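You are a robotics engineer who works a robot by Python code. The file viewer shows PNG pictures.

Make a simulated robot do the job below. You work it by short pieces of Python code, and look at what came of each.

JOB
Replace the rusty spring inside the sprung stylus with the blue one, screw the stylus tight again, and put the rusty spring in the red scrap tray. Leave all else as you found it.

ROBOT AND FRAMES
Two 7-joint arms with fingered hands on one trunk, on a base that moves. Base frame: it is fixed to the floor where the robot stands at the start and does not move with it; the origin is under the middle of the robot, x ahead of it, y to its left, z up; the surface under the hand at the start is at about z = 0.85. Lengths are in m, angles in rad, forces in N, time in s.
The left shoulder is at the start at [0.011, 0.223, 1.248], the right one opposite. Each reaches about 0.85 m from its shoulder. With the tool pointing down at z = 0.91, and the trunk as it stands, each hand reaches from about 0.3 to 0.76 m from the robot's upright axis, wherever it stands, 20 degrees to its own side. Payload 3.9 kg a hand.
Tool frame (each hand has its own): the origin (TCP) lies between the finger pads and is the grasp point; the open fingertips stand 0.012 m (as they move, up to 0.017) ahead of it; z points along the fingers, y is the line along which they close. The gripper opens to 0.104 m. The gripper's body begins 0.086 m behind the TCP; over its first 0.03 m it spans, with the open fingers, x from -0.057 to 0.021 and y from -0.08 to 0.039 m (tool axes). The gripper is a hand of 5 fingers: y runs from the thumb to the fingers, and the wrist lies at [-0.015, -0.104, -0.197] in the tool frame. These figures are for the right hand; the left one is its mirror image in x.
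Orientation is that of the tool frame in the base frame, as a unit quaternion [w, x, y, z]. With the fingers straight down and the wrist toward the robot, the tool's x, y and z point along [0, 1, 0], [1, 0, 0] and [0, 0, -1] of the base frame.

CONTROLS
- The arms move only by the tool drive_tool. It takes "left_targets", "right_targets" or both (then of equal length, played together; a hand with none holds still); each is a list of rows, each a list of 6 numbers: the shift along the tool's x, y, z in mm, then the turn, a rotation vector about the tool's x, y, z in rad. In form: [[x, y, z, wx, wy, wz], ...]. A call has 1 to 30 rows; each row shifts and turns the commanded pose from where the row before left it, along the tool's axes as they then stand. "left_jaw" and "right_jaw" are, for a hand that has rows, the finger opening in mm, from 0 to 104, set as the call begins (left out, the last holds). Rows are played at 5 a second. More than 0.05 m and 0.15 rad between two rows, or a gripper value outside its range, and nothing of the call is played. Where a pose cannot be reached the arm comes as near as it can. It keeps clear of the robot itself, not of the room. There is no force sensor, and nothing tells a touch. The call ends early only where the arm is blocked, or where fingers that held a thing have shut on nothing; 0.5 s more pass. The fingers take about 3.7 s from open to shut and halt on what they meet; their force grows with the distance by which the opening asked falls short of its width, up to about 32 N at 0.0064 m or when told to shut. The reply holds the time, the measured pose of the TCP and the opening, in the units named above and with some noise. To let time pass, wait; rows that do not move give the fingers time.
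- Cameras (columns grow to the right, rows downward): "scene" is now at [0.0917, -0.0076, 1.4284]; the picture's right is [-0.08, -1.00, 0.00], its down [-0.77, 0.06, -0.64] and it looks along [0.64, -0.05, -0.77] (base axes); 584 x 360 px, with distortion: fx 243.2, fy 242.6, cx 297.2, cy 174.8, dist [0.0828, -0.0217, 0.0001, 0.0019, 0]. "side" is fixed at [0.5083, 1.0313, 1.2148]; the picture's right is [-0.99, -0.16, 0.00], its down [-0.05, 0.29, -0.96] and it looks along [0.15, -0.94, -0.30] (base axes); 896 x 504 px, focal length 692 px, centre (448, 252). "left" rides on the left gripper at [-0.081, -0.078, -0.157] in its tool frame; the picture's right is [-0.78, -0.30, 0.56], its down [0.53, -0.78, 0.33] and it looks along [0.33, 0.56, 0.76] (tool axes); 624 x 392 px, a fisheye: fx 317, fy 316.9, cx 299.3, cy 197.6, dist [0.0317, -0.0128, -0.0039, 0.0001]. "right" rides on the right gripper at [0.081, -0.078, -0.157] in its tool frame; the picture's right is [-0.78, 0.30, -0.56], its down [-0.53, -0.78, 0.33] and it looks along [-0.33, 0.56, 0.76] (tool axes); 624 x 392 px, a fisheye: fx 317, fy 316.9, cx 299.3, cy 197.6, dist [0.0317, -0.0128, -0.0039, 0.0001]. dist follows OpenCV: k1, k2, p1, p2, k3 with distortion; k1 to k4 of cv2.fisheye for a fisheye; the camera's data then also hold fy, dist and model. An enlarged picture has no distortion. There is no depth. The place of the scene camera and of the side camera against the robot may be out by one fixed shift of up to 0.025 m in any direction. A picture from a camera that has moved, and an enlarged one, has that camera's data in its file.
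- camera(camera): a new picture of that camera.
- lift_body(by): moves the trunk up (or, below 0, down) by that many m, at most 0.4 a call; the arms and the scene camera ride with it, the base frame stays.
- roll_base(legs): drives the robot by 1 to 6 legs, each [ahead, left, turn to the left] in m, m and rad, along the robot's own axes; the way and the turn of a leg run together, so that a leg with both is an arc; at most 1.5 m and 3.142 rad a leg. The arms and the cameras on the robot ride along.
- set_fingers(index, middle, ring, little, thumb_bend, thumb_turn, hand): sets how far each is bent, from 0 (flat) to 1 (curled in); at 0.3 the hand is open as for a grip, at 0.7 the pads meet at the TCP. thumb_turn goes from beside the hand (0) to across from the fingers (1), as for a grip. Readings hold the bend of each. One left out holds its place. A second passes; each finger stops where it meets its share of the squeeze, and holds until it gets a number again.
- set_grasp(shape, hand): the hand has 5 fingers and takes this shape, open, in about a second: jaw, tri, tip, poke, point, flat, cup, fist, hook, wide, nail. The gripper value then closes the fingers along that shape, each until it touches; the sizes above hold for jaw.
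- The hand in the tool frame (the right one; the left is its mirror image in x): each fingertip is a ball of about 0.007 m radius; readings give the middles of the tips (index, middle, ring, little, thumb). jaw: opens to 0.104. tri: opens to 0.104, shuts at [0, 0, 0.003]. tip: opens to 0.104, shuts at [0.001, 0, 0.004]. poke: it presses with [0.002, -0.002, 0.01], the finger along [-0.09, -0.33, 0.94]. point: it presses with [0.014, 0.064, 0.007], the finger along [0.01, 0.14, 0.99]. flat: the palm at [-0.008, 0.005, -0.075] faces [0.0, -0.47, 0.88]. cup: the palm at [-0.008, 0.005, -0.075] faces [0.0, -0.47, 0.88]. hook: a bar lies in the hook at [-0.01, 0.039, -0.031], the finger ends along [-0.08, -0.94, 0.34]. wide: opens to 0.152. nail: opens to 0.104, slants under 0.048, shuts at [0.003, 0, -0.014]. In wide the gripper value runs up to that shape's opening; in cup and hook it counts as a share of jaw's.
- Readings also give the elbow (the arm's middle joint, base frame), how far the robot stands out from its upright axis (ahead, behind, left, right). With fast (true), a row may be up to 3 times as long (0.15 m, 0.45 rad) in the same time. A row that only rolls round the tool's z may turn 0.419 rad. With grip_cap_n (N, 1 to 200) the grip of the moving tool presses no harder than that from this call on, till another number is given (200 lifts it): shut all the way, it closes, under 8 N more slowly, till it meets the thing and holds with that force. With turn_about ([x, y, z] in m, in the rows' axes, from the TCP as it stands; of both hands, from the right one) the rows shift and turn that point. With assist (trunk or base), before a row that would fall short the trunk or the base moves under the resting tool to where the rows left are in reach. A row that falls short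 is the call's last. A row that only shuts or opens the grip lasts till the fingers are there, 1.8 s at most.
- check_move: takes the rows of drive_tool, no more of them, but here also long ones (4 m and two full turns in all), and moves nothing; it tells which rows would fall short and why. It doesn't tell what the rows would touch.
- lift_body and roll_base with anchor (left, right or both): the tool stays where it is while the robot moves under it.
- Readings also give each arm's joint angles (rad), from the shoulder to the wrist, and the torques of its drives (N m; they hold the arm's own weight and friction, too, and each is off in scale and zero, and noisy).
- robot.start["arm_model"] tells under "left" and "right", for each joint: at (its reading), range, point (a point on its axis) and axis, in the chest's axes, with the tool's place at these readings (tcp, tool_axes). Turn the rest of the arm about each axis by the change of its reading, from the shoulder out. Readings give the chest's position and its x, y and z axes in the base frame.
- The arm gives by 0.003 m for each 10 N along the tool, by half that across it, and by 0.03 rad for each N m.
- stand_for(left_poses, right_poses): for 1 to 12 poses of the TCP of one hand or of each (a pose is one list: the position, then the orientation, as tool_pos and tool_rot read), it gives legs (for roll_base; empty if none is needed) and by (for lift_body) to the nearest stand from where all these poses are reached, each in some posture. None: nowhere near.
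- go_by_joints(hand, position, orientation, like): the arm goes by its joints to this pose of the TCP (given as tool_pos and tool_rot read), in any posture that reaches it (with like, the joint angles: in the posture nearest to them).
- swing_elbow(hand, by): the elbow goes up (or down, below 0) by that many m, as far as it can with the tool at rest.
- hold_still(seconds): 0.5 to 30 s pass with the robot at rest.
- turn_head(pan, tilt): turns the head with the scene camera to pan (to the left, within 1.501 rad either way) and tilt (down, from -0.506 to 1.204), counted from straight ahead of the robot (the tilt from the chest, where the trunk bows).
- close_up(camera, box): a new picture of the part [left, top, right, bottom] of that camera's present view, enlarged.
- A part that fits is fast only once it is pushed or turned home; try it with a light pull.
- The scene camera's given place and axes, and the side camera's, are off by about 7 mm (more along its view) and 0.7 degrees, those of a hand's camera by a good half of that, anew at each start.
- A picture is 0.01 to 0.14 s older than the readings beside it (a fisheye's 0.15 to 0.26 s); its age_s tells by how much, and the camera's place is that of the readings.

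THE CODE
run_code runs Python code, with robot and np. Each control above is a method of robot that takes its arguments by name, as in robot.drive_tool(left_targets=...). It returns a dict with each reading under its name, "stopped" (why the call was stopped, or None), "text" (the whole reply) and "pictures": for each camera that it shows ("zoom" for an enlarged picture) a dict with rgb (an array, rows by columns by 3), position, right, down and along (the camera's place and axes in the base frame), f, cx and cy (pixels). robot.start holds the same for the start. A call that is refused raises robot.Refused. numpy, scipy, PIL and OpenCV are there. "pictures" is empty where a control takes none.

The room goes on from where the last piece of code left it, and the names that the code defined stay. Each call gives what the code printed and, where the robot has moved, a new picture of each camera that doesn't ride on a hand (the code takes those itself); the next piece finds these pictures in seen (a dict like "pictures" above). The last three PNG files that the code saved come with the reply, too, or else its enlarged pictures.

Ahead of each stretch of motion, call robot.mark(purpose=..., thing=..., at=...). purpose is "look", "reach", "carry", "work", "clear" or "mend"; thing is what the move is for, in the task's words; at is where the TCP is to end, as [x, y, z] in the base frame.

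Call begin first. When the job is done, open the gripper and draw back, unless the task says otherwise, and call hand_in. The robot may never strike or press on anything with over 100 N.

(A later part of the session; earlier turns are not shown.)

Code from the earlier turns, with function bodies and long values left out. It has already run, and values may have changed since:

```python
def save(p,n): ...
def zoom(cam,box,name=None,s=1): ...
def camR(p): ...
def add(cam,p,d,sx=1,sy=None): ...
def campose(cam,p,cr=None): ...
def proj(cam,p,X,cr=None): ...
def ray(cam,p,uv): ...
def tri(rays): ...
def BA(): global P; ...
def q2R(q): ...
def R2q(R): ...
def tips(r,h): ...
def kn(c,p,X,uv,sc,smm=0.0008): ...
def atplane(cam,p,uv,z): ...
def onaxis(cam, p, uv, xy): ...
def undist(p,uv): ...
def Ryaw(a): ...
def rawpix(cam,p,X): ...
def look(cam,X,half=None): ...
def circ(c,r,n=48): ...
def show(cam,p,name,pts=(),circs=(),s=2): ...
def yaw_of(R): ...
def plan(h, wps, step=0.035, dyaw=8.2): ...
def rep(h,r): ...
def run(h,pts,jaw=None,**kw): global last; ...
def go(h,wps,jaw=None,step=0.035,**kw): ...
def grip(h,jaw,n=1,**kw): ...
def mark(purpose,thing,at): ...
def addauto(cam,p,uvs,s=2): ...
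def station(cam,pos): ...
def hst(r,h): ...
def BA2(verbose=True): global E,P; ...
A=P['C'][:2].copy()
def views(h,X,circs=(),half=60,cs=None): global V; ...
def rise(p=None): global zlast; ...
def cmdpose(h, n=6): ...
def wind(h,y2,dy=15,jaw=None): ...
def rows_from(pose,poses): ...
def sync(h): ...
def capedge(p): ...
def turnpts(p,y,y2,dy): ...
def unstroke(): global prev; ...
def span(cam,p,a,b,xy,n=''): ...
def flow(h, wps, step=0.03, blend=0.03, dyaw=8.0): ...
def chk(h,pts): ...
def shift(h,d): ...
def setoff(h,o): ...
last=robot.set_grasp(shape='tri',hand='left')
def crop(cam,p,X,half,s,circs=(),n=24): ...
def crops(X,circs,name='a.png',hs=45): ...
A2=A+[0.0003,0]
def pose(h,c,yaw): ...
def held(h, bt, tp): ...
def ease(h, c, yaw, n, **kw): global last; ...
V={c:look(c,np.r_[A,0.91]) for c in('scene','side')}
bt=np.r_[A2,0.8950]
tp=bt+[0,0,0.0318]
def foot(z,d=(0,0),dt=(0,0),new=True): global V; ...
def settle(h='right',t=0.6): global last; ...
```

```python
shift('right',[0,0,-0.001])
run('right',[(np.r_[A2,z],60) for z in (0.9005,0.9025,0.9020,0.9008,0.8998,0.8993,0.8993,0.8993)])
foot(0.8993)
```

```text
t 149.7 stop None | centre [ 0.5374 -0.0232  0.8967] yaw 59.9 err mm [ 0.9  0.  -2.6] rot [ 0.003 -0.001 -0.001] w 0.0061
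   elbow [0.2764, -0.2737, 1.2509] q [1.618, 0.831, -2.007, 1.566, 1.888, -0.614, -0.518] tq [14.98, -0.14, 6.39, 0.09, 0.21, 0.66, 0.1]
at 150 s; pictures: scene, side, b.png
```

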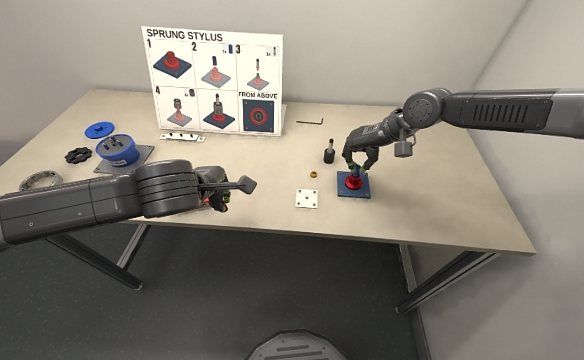

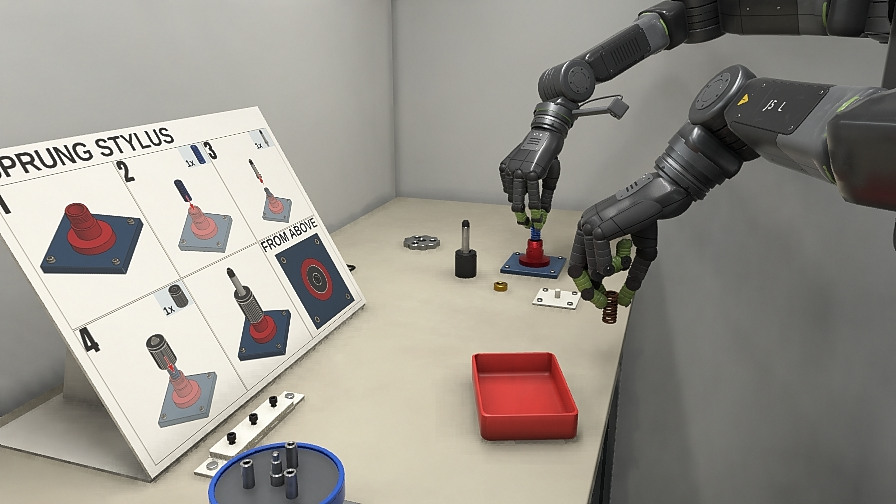

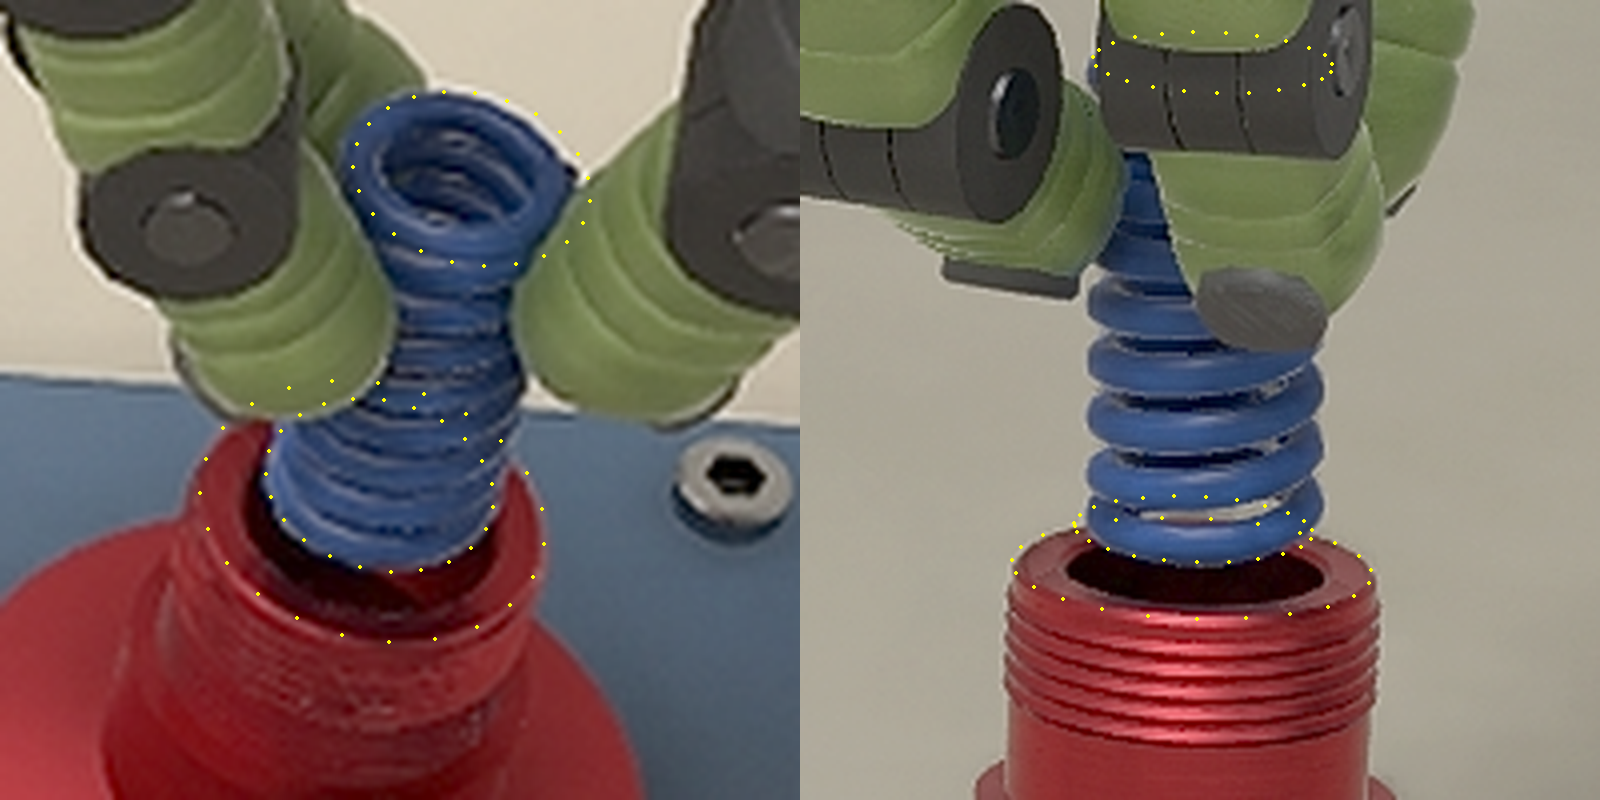

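```python
mark('carry','blue spring',np.r_[A,0.912])
shift('right',[-0.0004,0.0002,0])
run('right',[(np.r_[A2,z],60) for z in (0.8987,0.8987,0.8987)])
foot(0.8987)
```

```text
t 150.4 stop None | centre [ 0.537  -0.0228  0.8976] yaw 59.9 err mm [ 0.5  0.4 -1.1] rot [ 0.003 -0.001 -0.001] w 0.0061
   elbow [0.2764, -0.2737, 1.2509] q [1.616, 0.829, -2.005, 1.56, 1.892, -0.616, -0.522] tq [14.74, 0.35, 6.49, -0.09, 0.27, 0.64, 0.0]
at 150 s; pictures: scene, side, b.png
```

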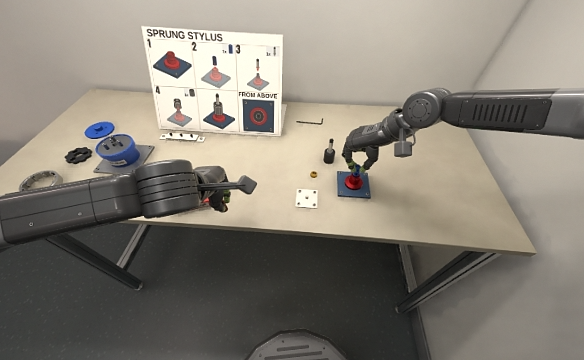

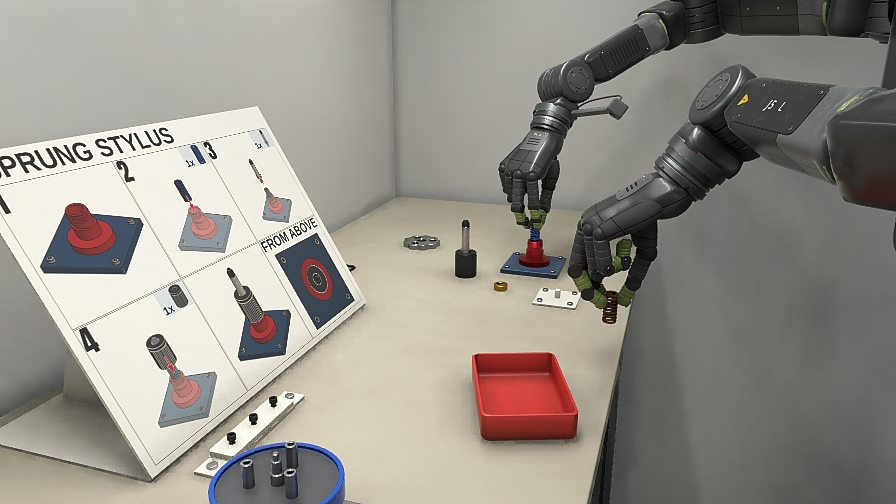

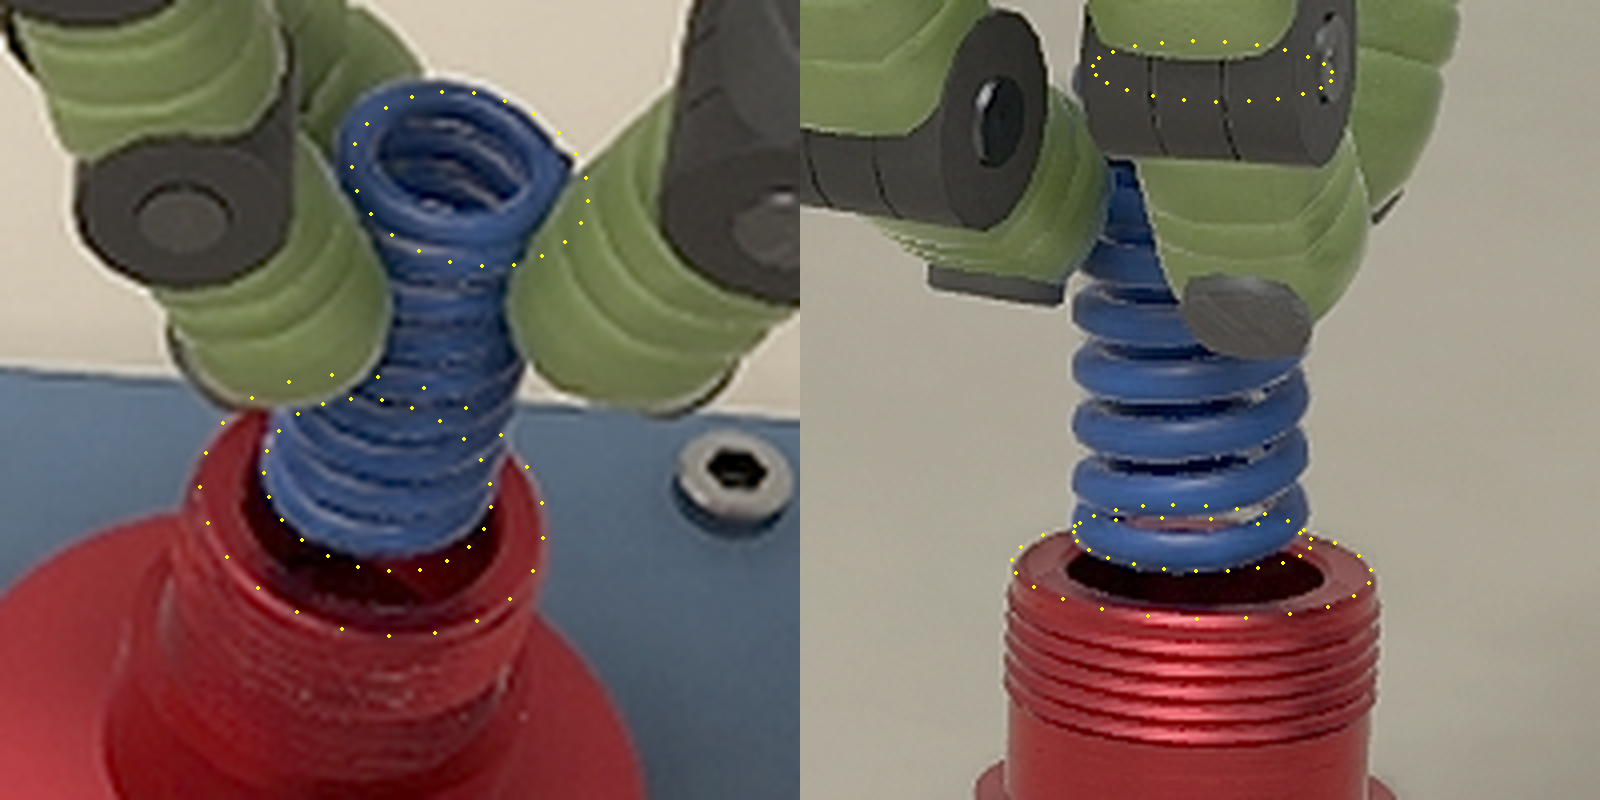

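```python
shift('right',[0.00015,0.0001,0])
run('right',[(np.r_[A2,z],60) for z in (0.8979,0.8971,0.8963,0.8955,0.8947,0.8947)])
foot(0.8947)
```

```text
t 151.7 stop None | centre [ 0.5377 -0.0229  0.8936] yaw 59.8 err mm [ 1.2  0.3 -1.1] rot [ 0.003 -0.001 -0.003] w 0.0061
   elbow [0.2762, -0.2724, 1.2457] q [1.606, 0.827, -2.002, 1.555, 1.892, -0.611, -0.529] tq [13.45, -0.08, 5.64, -0.5, 0.16, 0.27, -0.02]
at 152 s; pictures: scene, side, b.png
```

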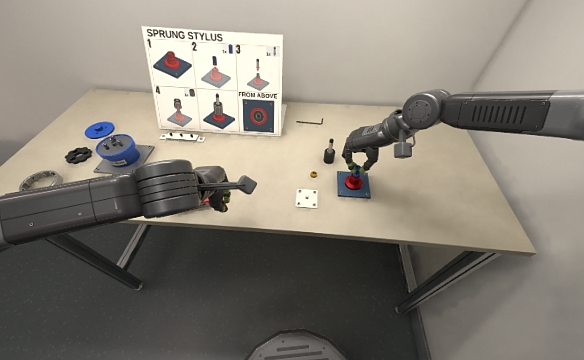

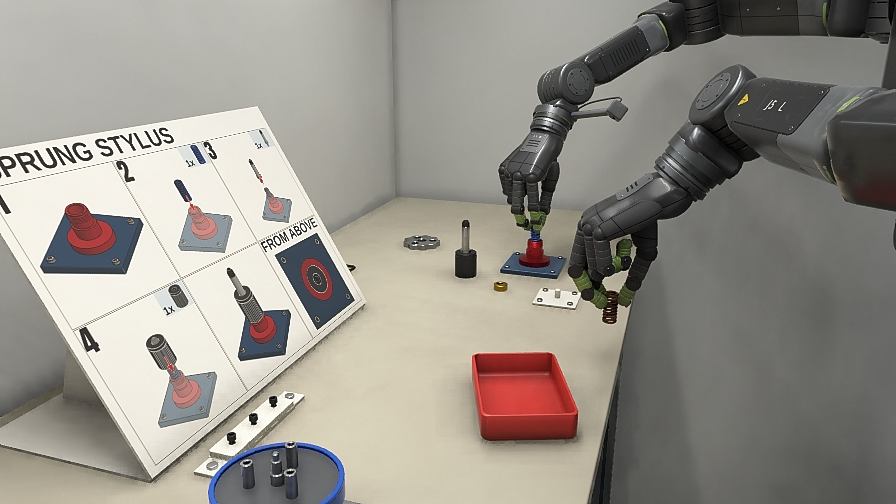

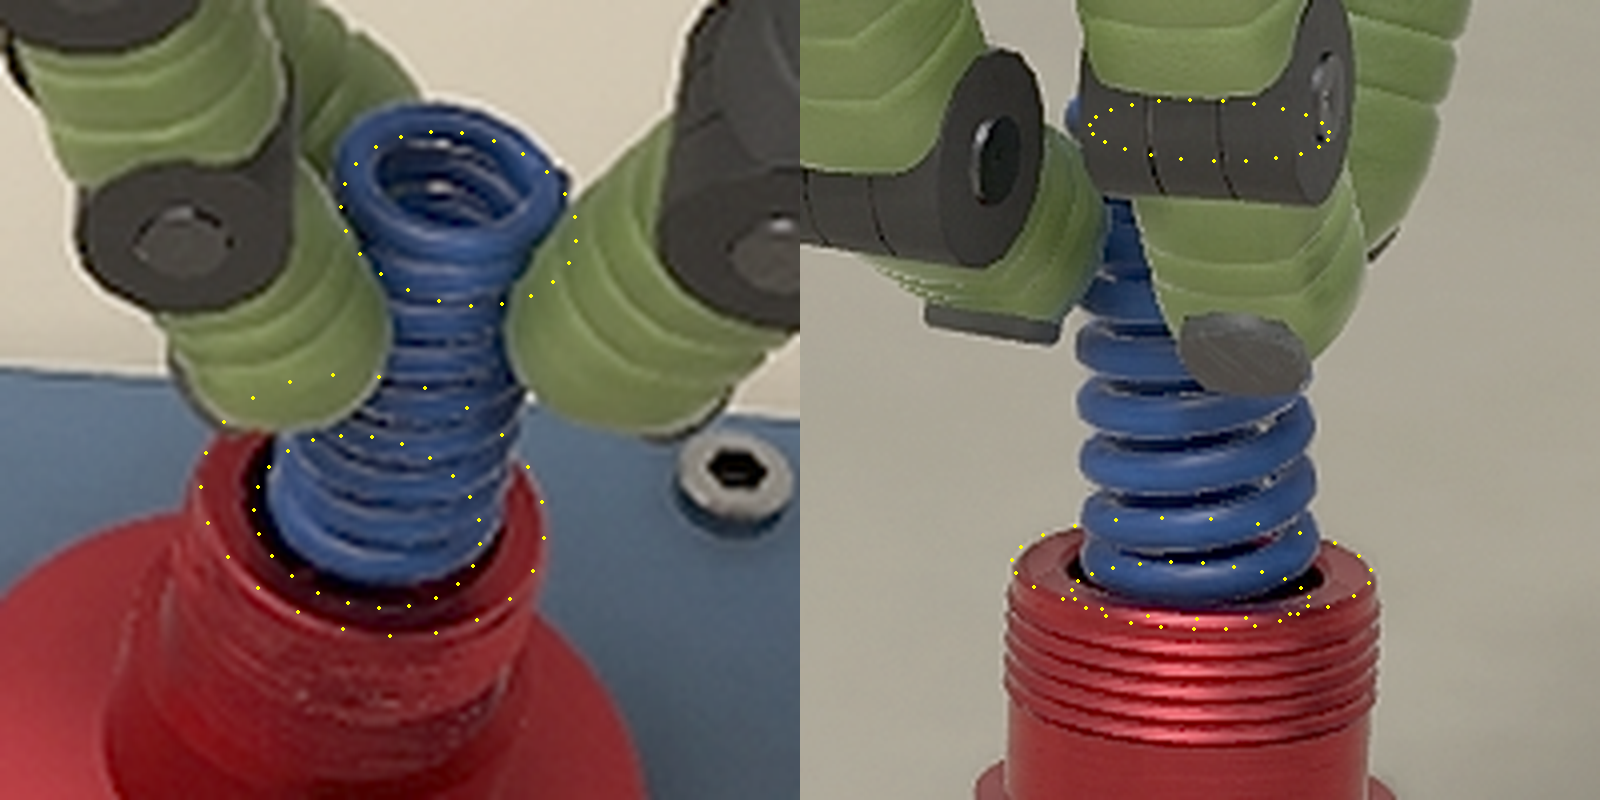

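```python
foot(0.8968,(-0.55,-0.45),(1.4,0.45))
show('right',look('right',np.r_[A,0.905],52),'a.png');
zoom('side',[515,222,555,252],'c.png');
```

```text
at 152 s; pictures: b.png, a.png, c.png
```

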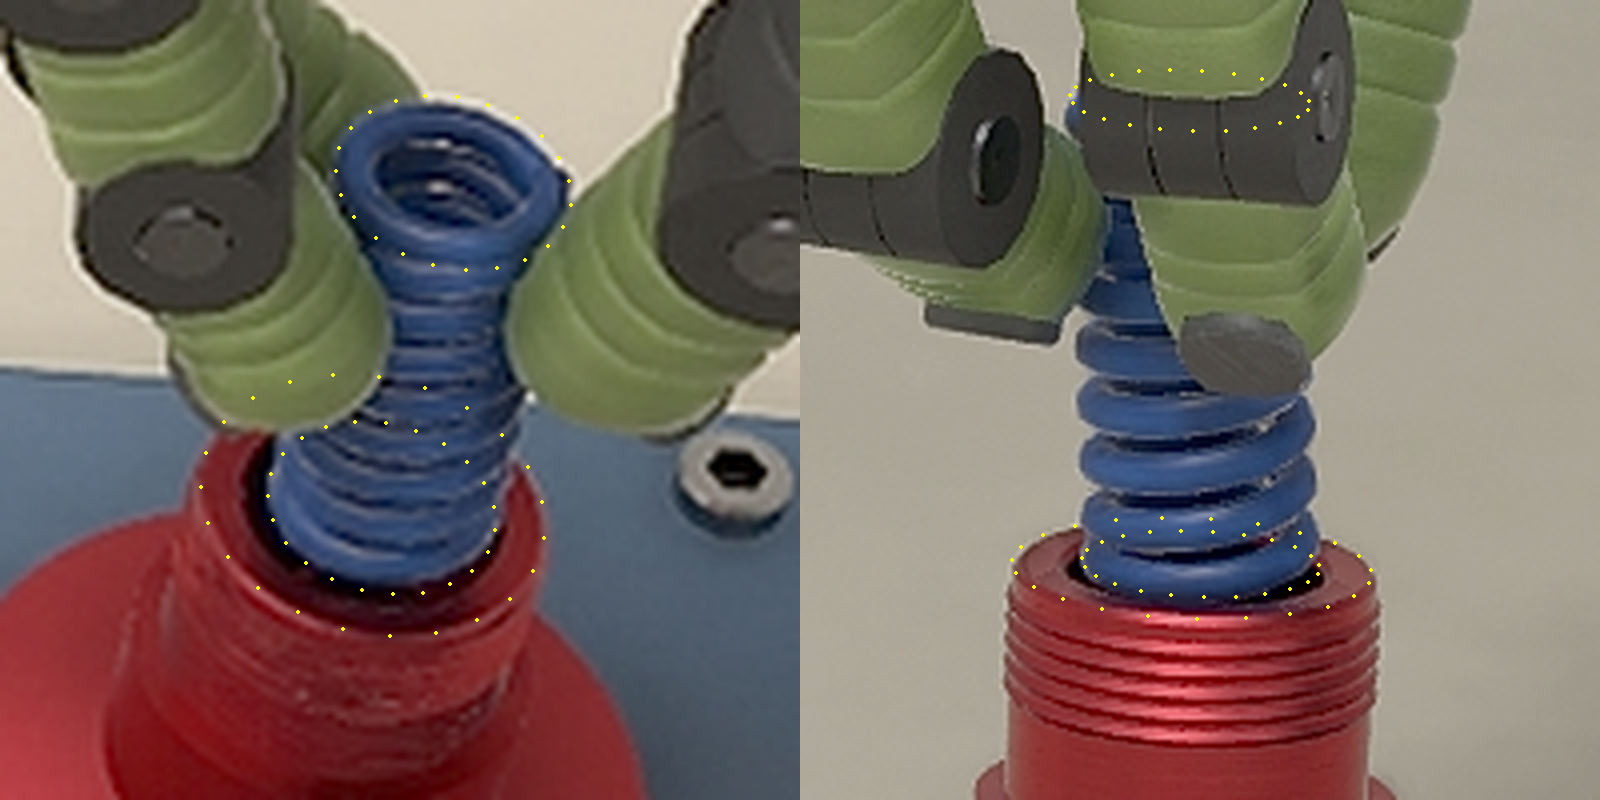

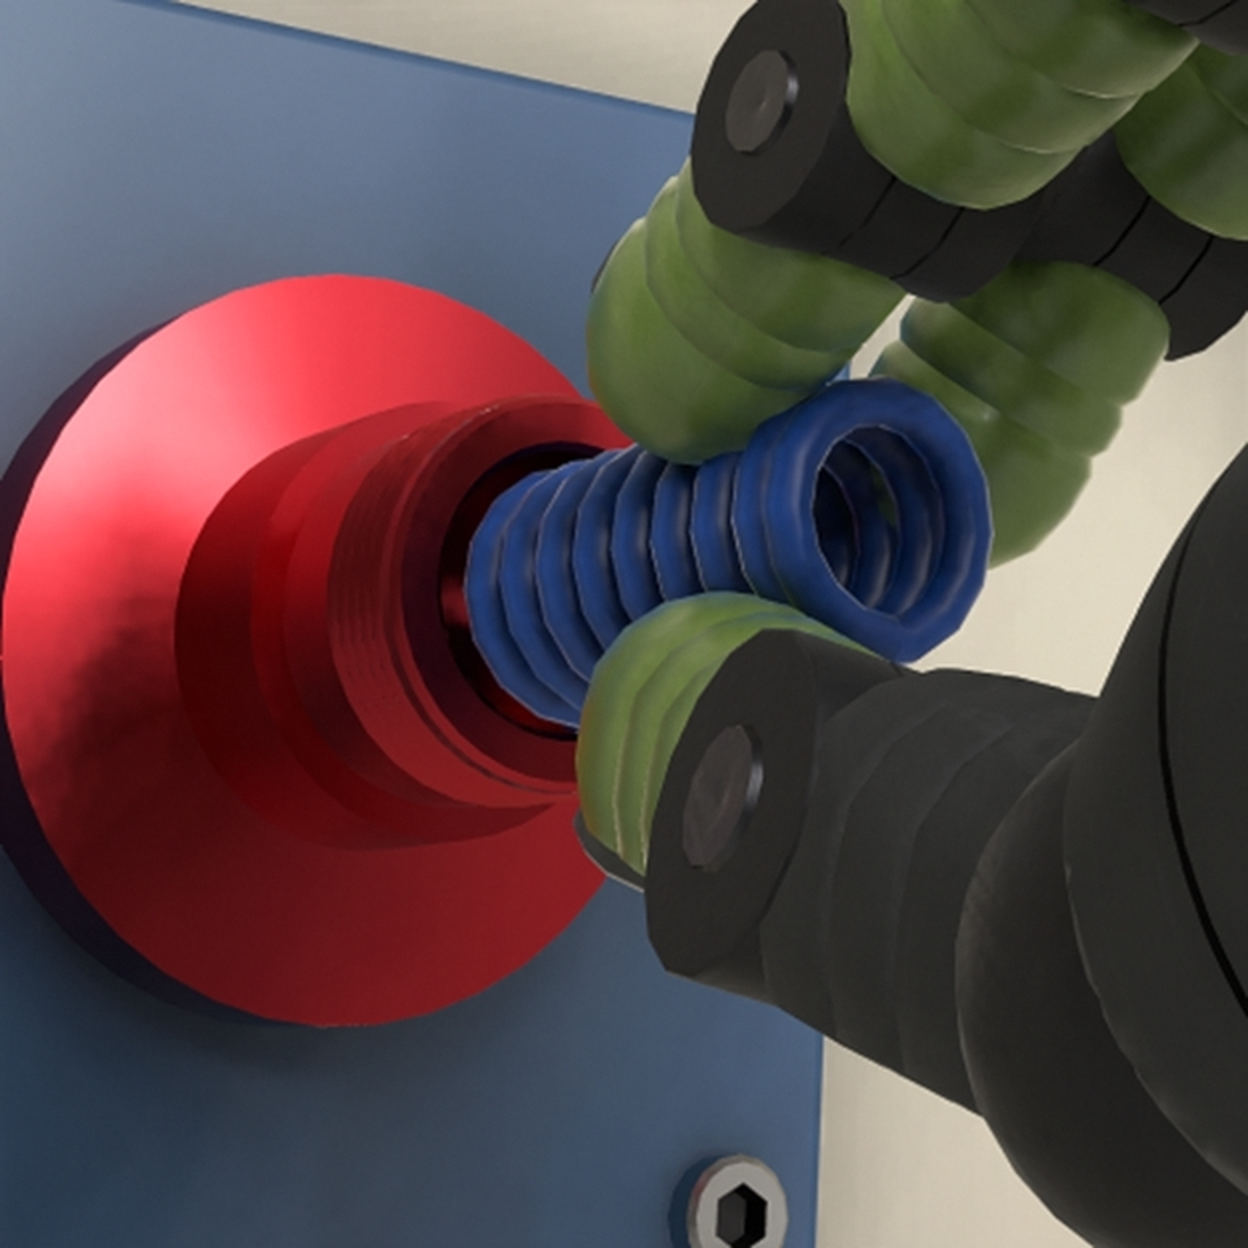

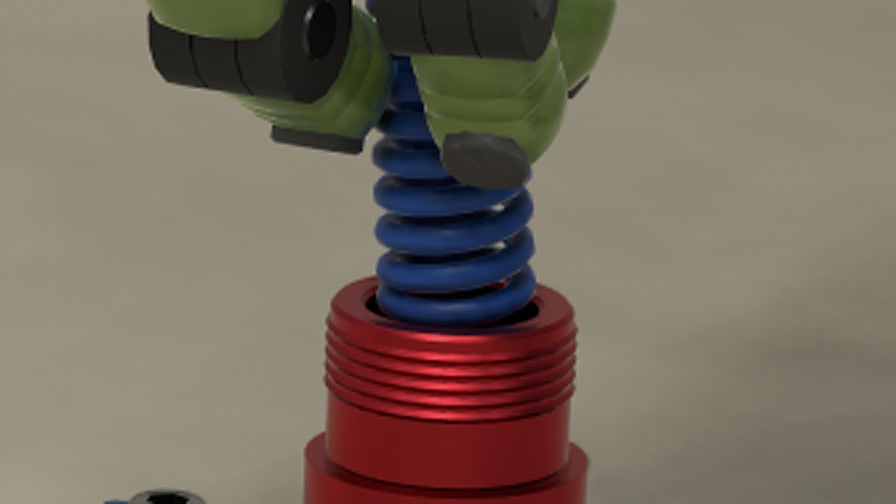

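```python
mark('work','blue spring',np.r_[A,0.922])
d=np.array([0.6,0.8])*0.001
run('right',[(np.r_[A2+d*k,z],60) for k,z in ((0.5,0.8955),(1.1,0.8956),(1.7,0.8956),(1.9,0.8955),(1.9,0.8950),(1.5,0.8940),(1.0,0.8932),(1.0,0.8932))])
foot(0.8932)
```

```text
t 153.7 stop None | centre [ 0.5371 -0.0218  0.8941] yaw 59.8 err mm [0.  0.6 0.9] rot [ 0.002 -0.003 -0.003] w 0.0059
   elbow [0.2752, -0.2732, 1.2473] q [1.604, 0.824, -2.002, 1.552, 1.888, -0.611, -0.525] tq [13.68, 0.73, 4.96, -0.17, 0.17, 0.11, 0.0]
at 154 s; pictures: scene, side, b.png
```

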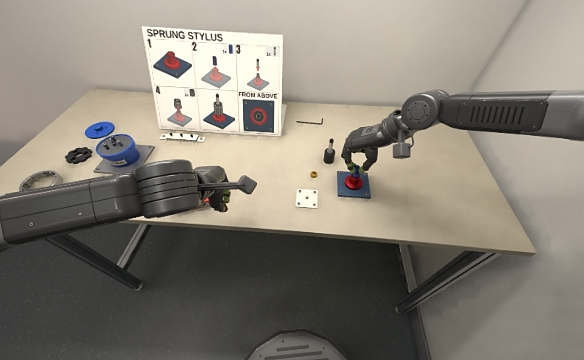

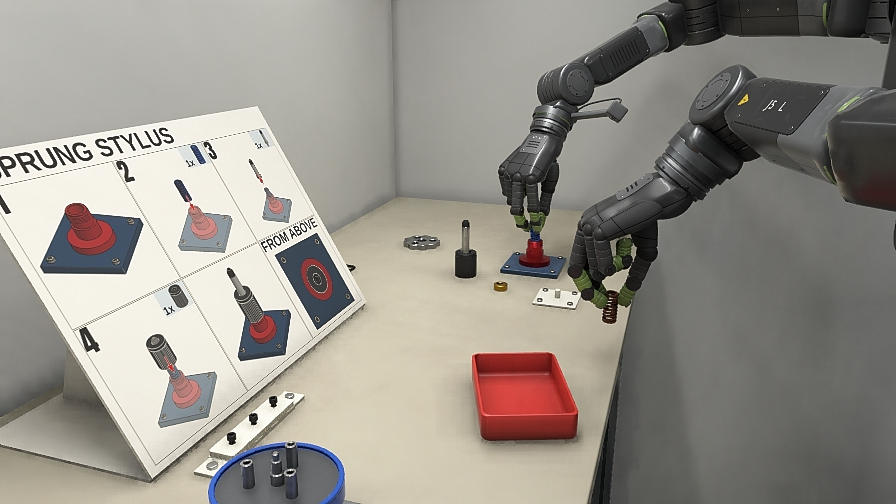

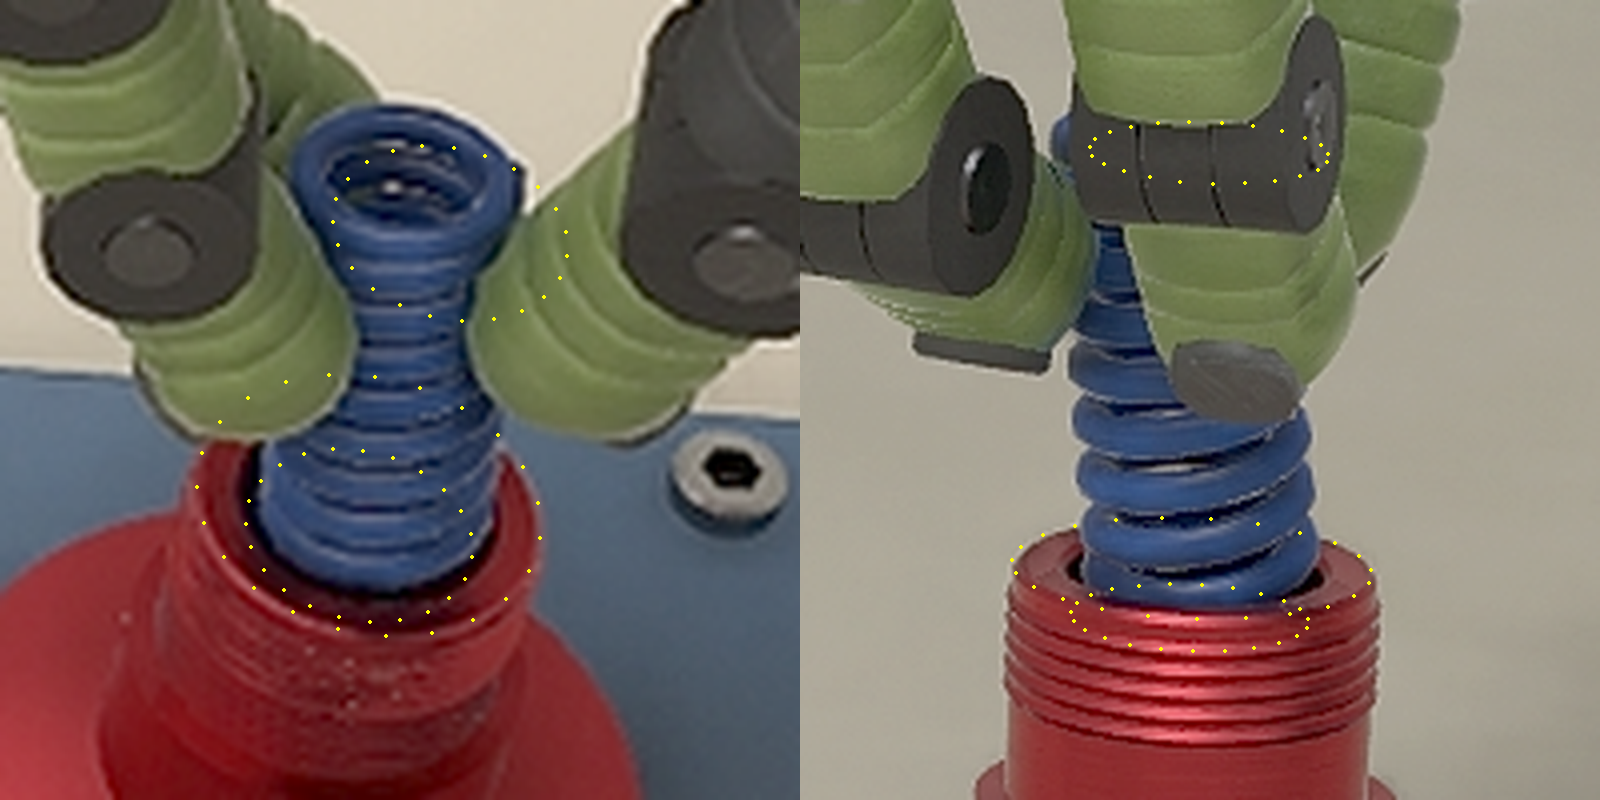

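```python
run('right',[(np.r_[A2+d*k,z],60) for k,z in ((1.2,0.8945),(1.5,0.8955),(1.8,0.8962),(2.0,0.8965),(2.0,0.8965),(2.0,0.8965))])
foot(0.8965)
show('right',look('right',np.r_[A,0.905],52),'a.png');
```

```text
t 155.0 stop None | centre [ 0.5368 -0.0217  0.8943] yaw 59.8 err mm [-0.9 -0.1 -2.2] rot [ 0.003 -0.001 -0.003] w 0.0061
   elbow [0.2766, -0.2742, 1.2449] q [1.607, 0.826, -2.0, 1.555, 1.888, -0.614, -0.522] tq [15.51, 0.69, 6.62, 0.07, 0.34, 0.59, 0.05]
at 155 s; pictures: scene, side, b.png, a.png
```

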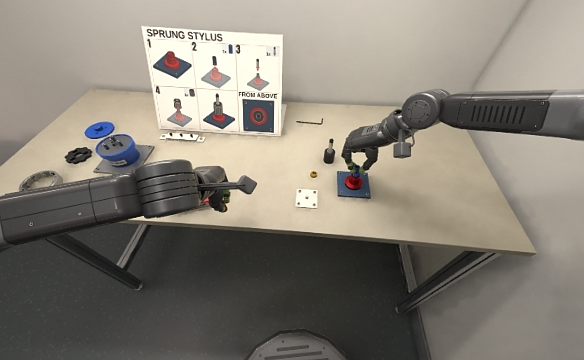

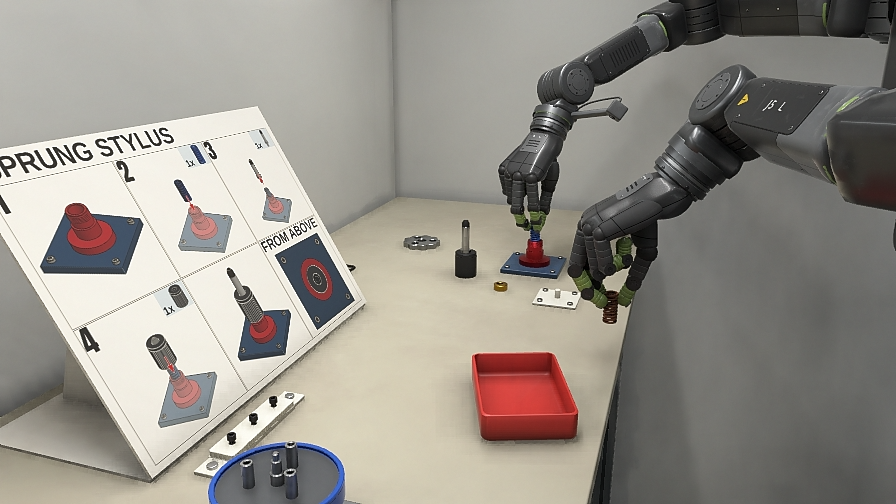

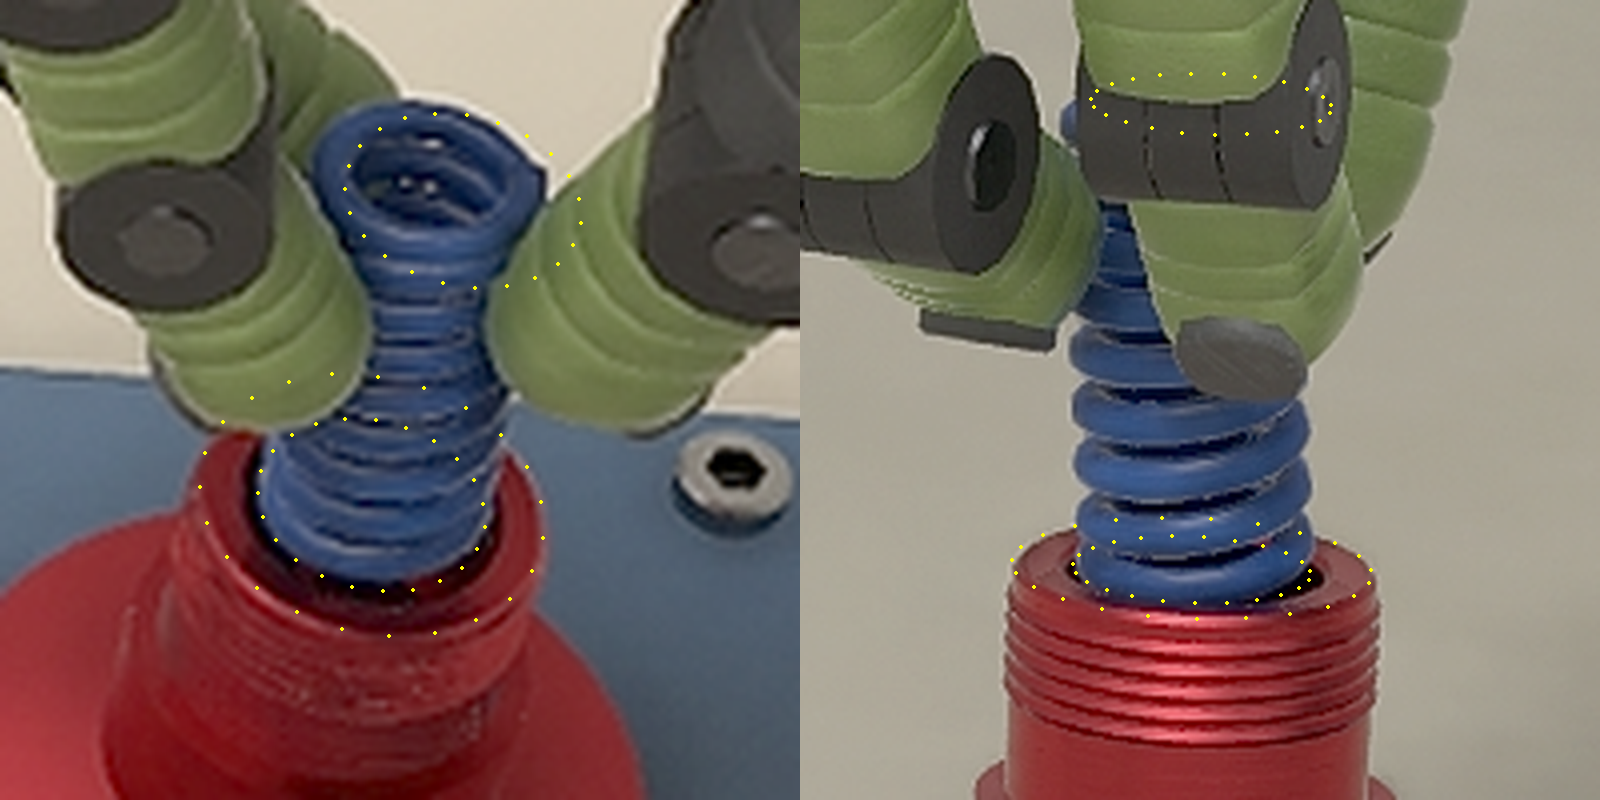

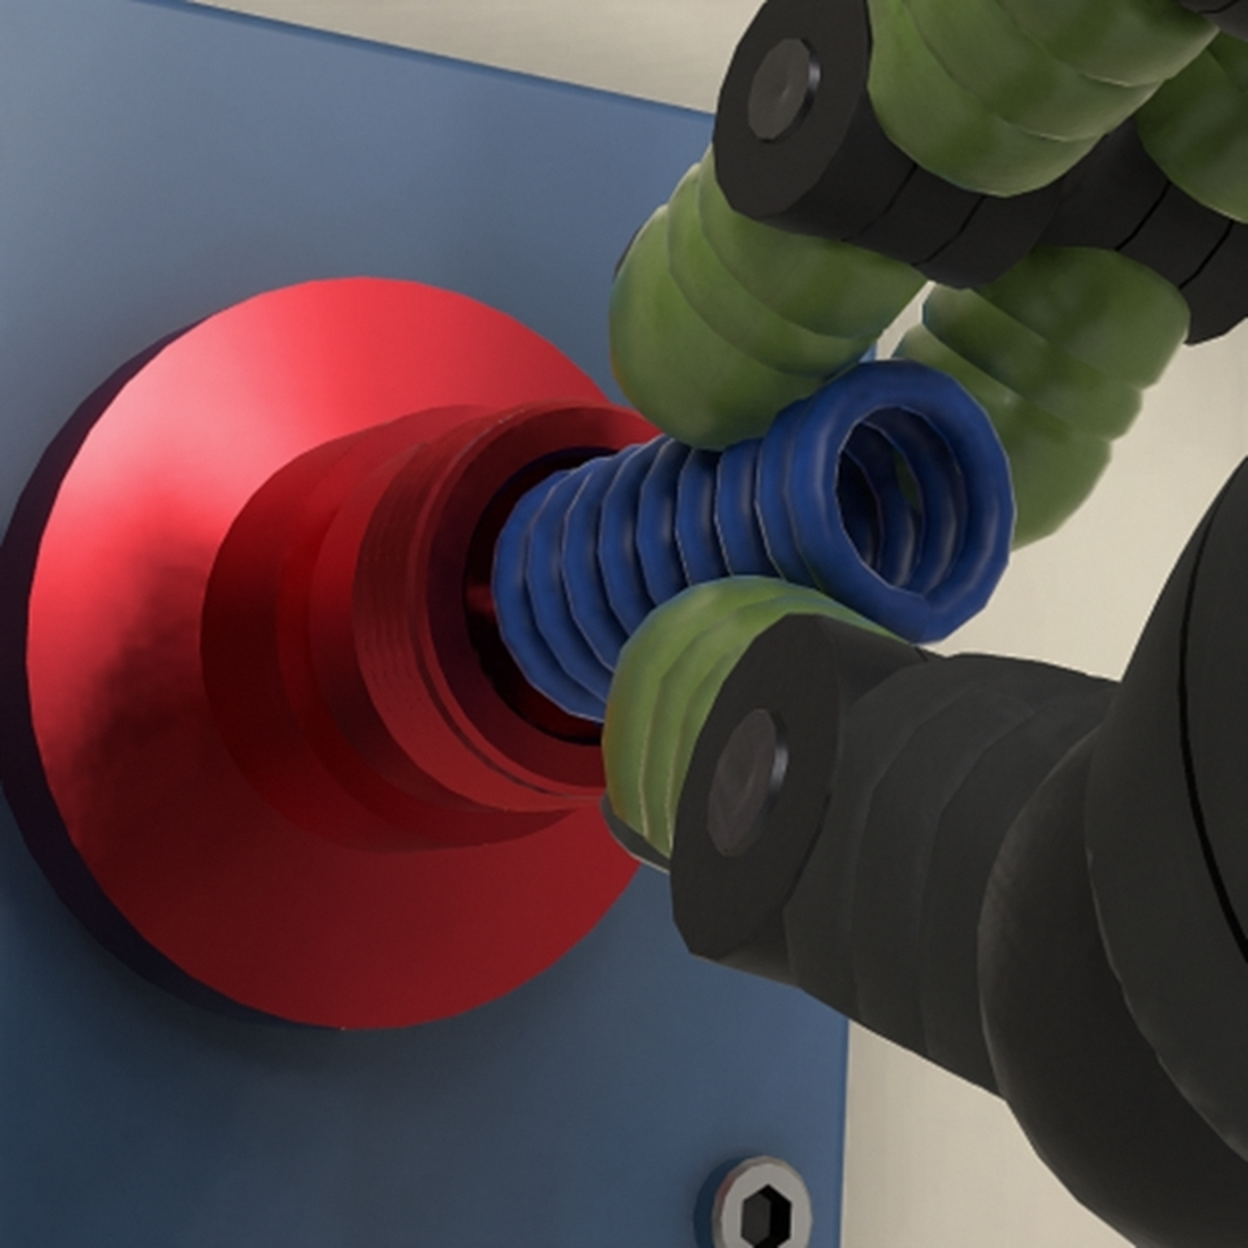

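```python
run('right',[(np.r_[A2+d*k,z],60) for k,z in ((2.1,0.8958),(2.1,0.8950),(1.7,0.8942),(1.0,0.8934),(0.3,0.8926),(0.0,0.8922),(0.0,0.8922))])
foot(0.8922)
```

```text
t 156.7 stop None | centre [ 0.5383 -0.0235  0.8914] yaw 59.9 err mm [ 1.8 -0.4 -0.8] rot [ 0.004 -0.002 -0.001] w 0.0068
   elbow [0.2766, -0.2742, 1.2449] q [1.62, 0.826, -2.025, 1.557, 1.906, -0.6, -0.536] tq [14.97, 0.77, 5.89, -0.34, 0.01, 0.48, 0.02]
at 157 s; pictures: scene, side, b.png
```

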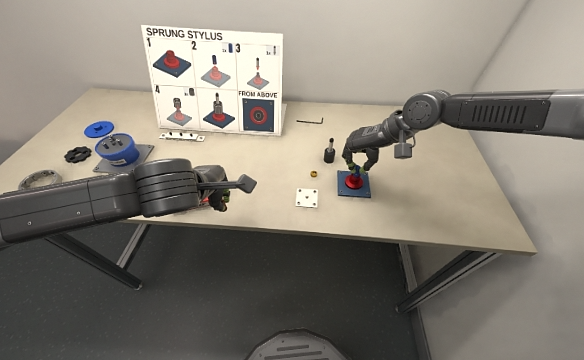

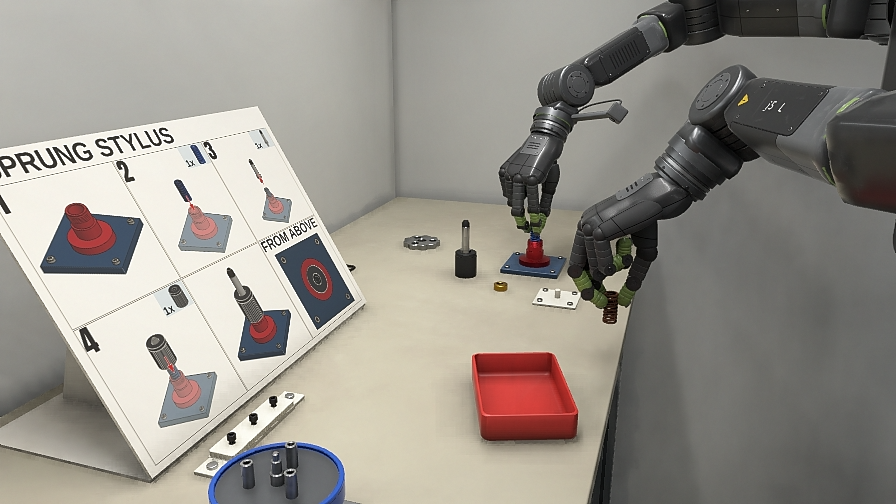

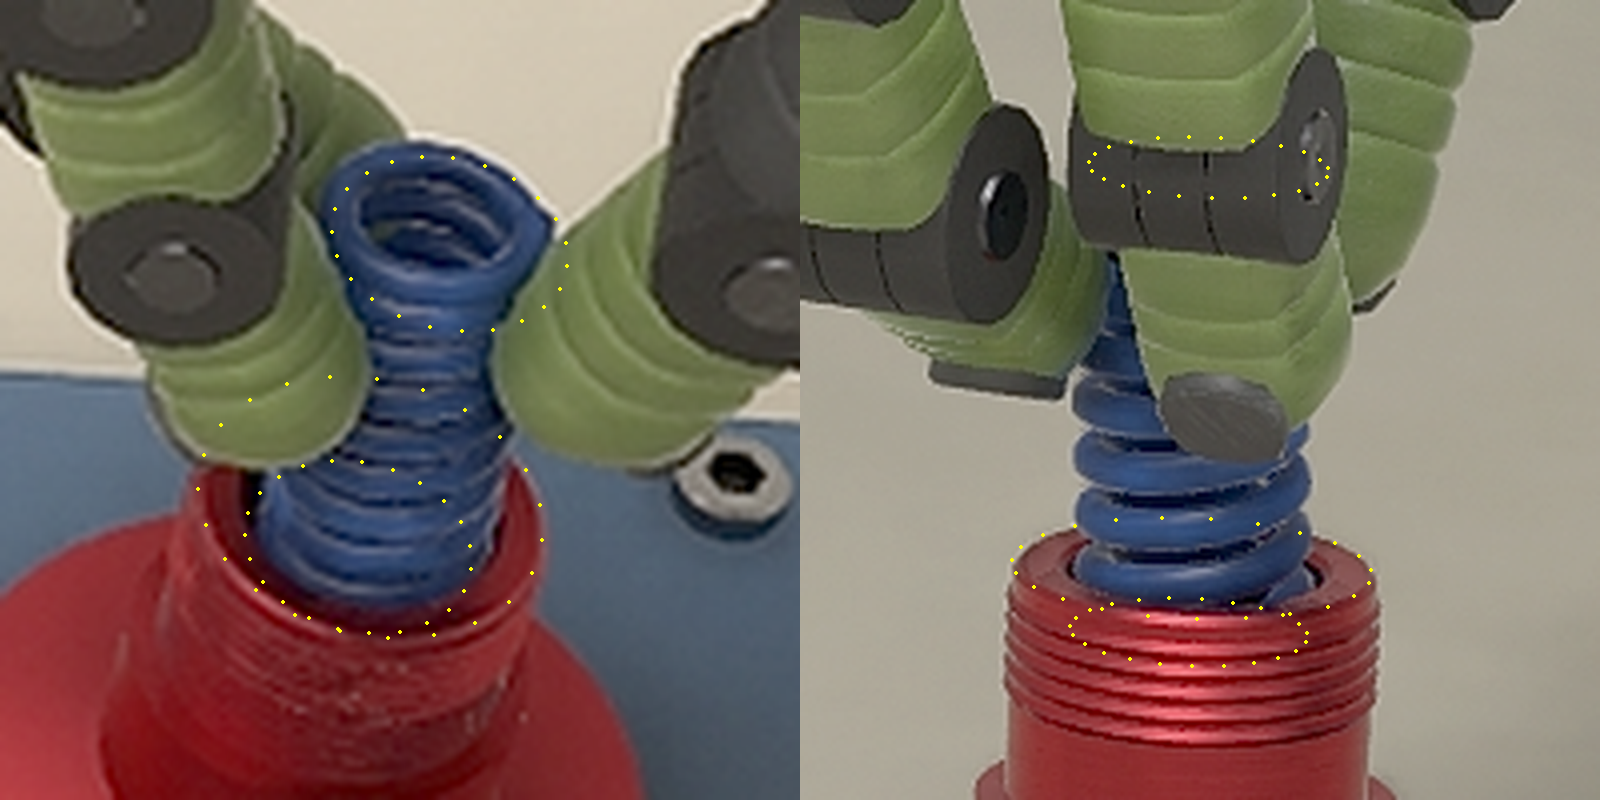

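```python
mark('carry','blue spring',np.r_[A,0.912])
shift('right',[0.001,0.0003,0])
go('right',[(np.r_[A2,0.891],60,0.001),(np.r_[A2,0.8805],60,0.0016),(np.r_[A2,0.8805],60)])
foot(0.8815)
```

```text
t 158.8 stop None | centre [ 0.5368 -0.0237  0.8801] yaw 59.9 err mm [ 0.3 -0.6 -0.4] rot [ 0.004 -0.002 -0.001] w 0.0069
   elbow [0.2783, -0.2718, 1.2418] q [1.592, 0.82, -2.021, 1.545, 1.901, -0.583, -0.545] tq [14.38, 1.2, 5.56, -0.47, 0.09, 0.31, -0.05]
at 159 s; pictures: scene, side, b.png
```

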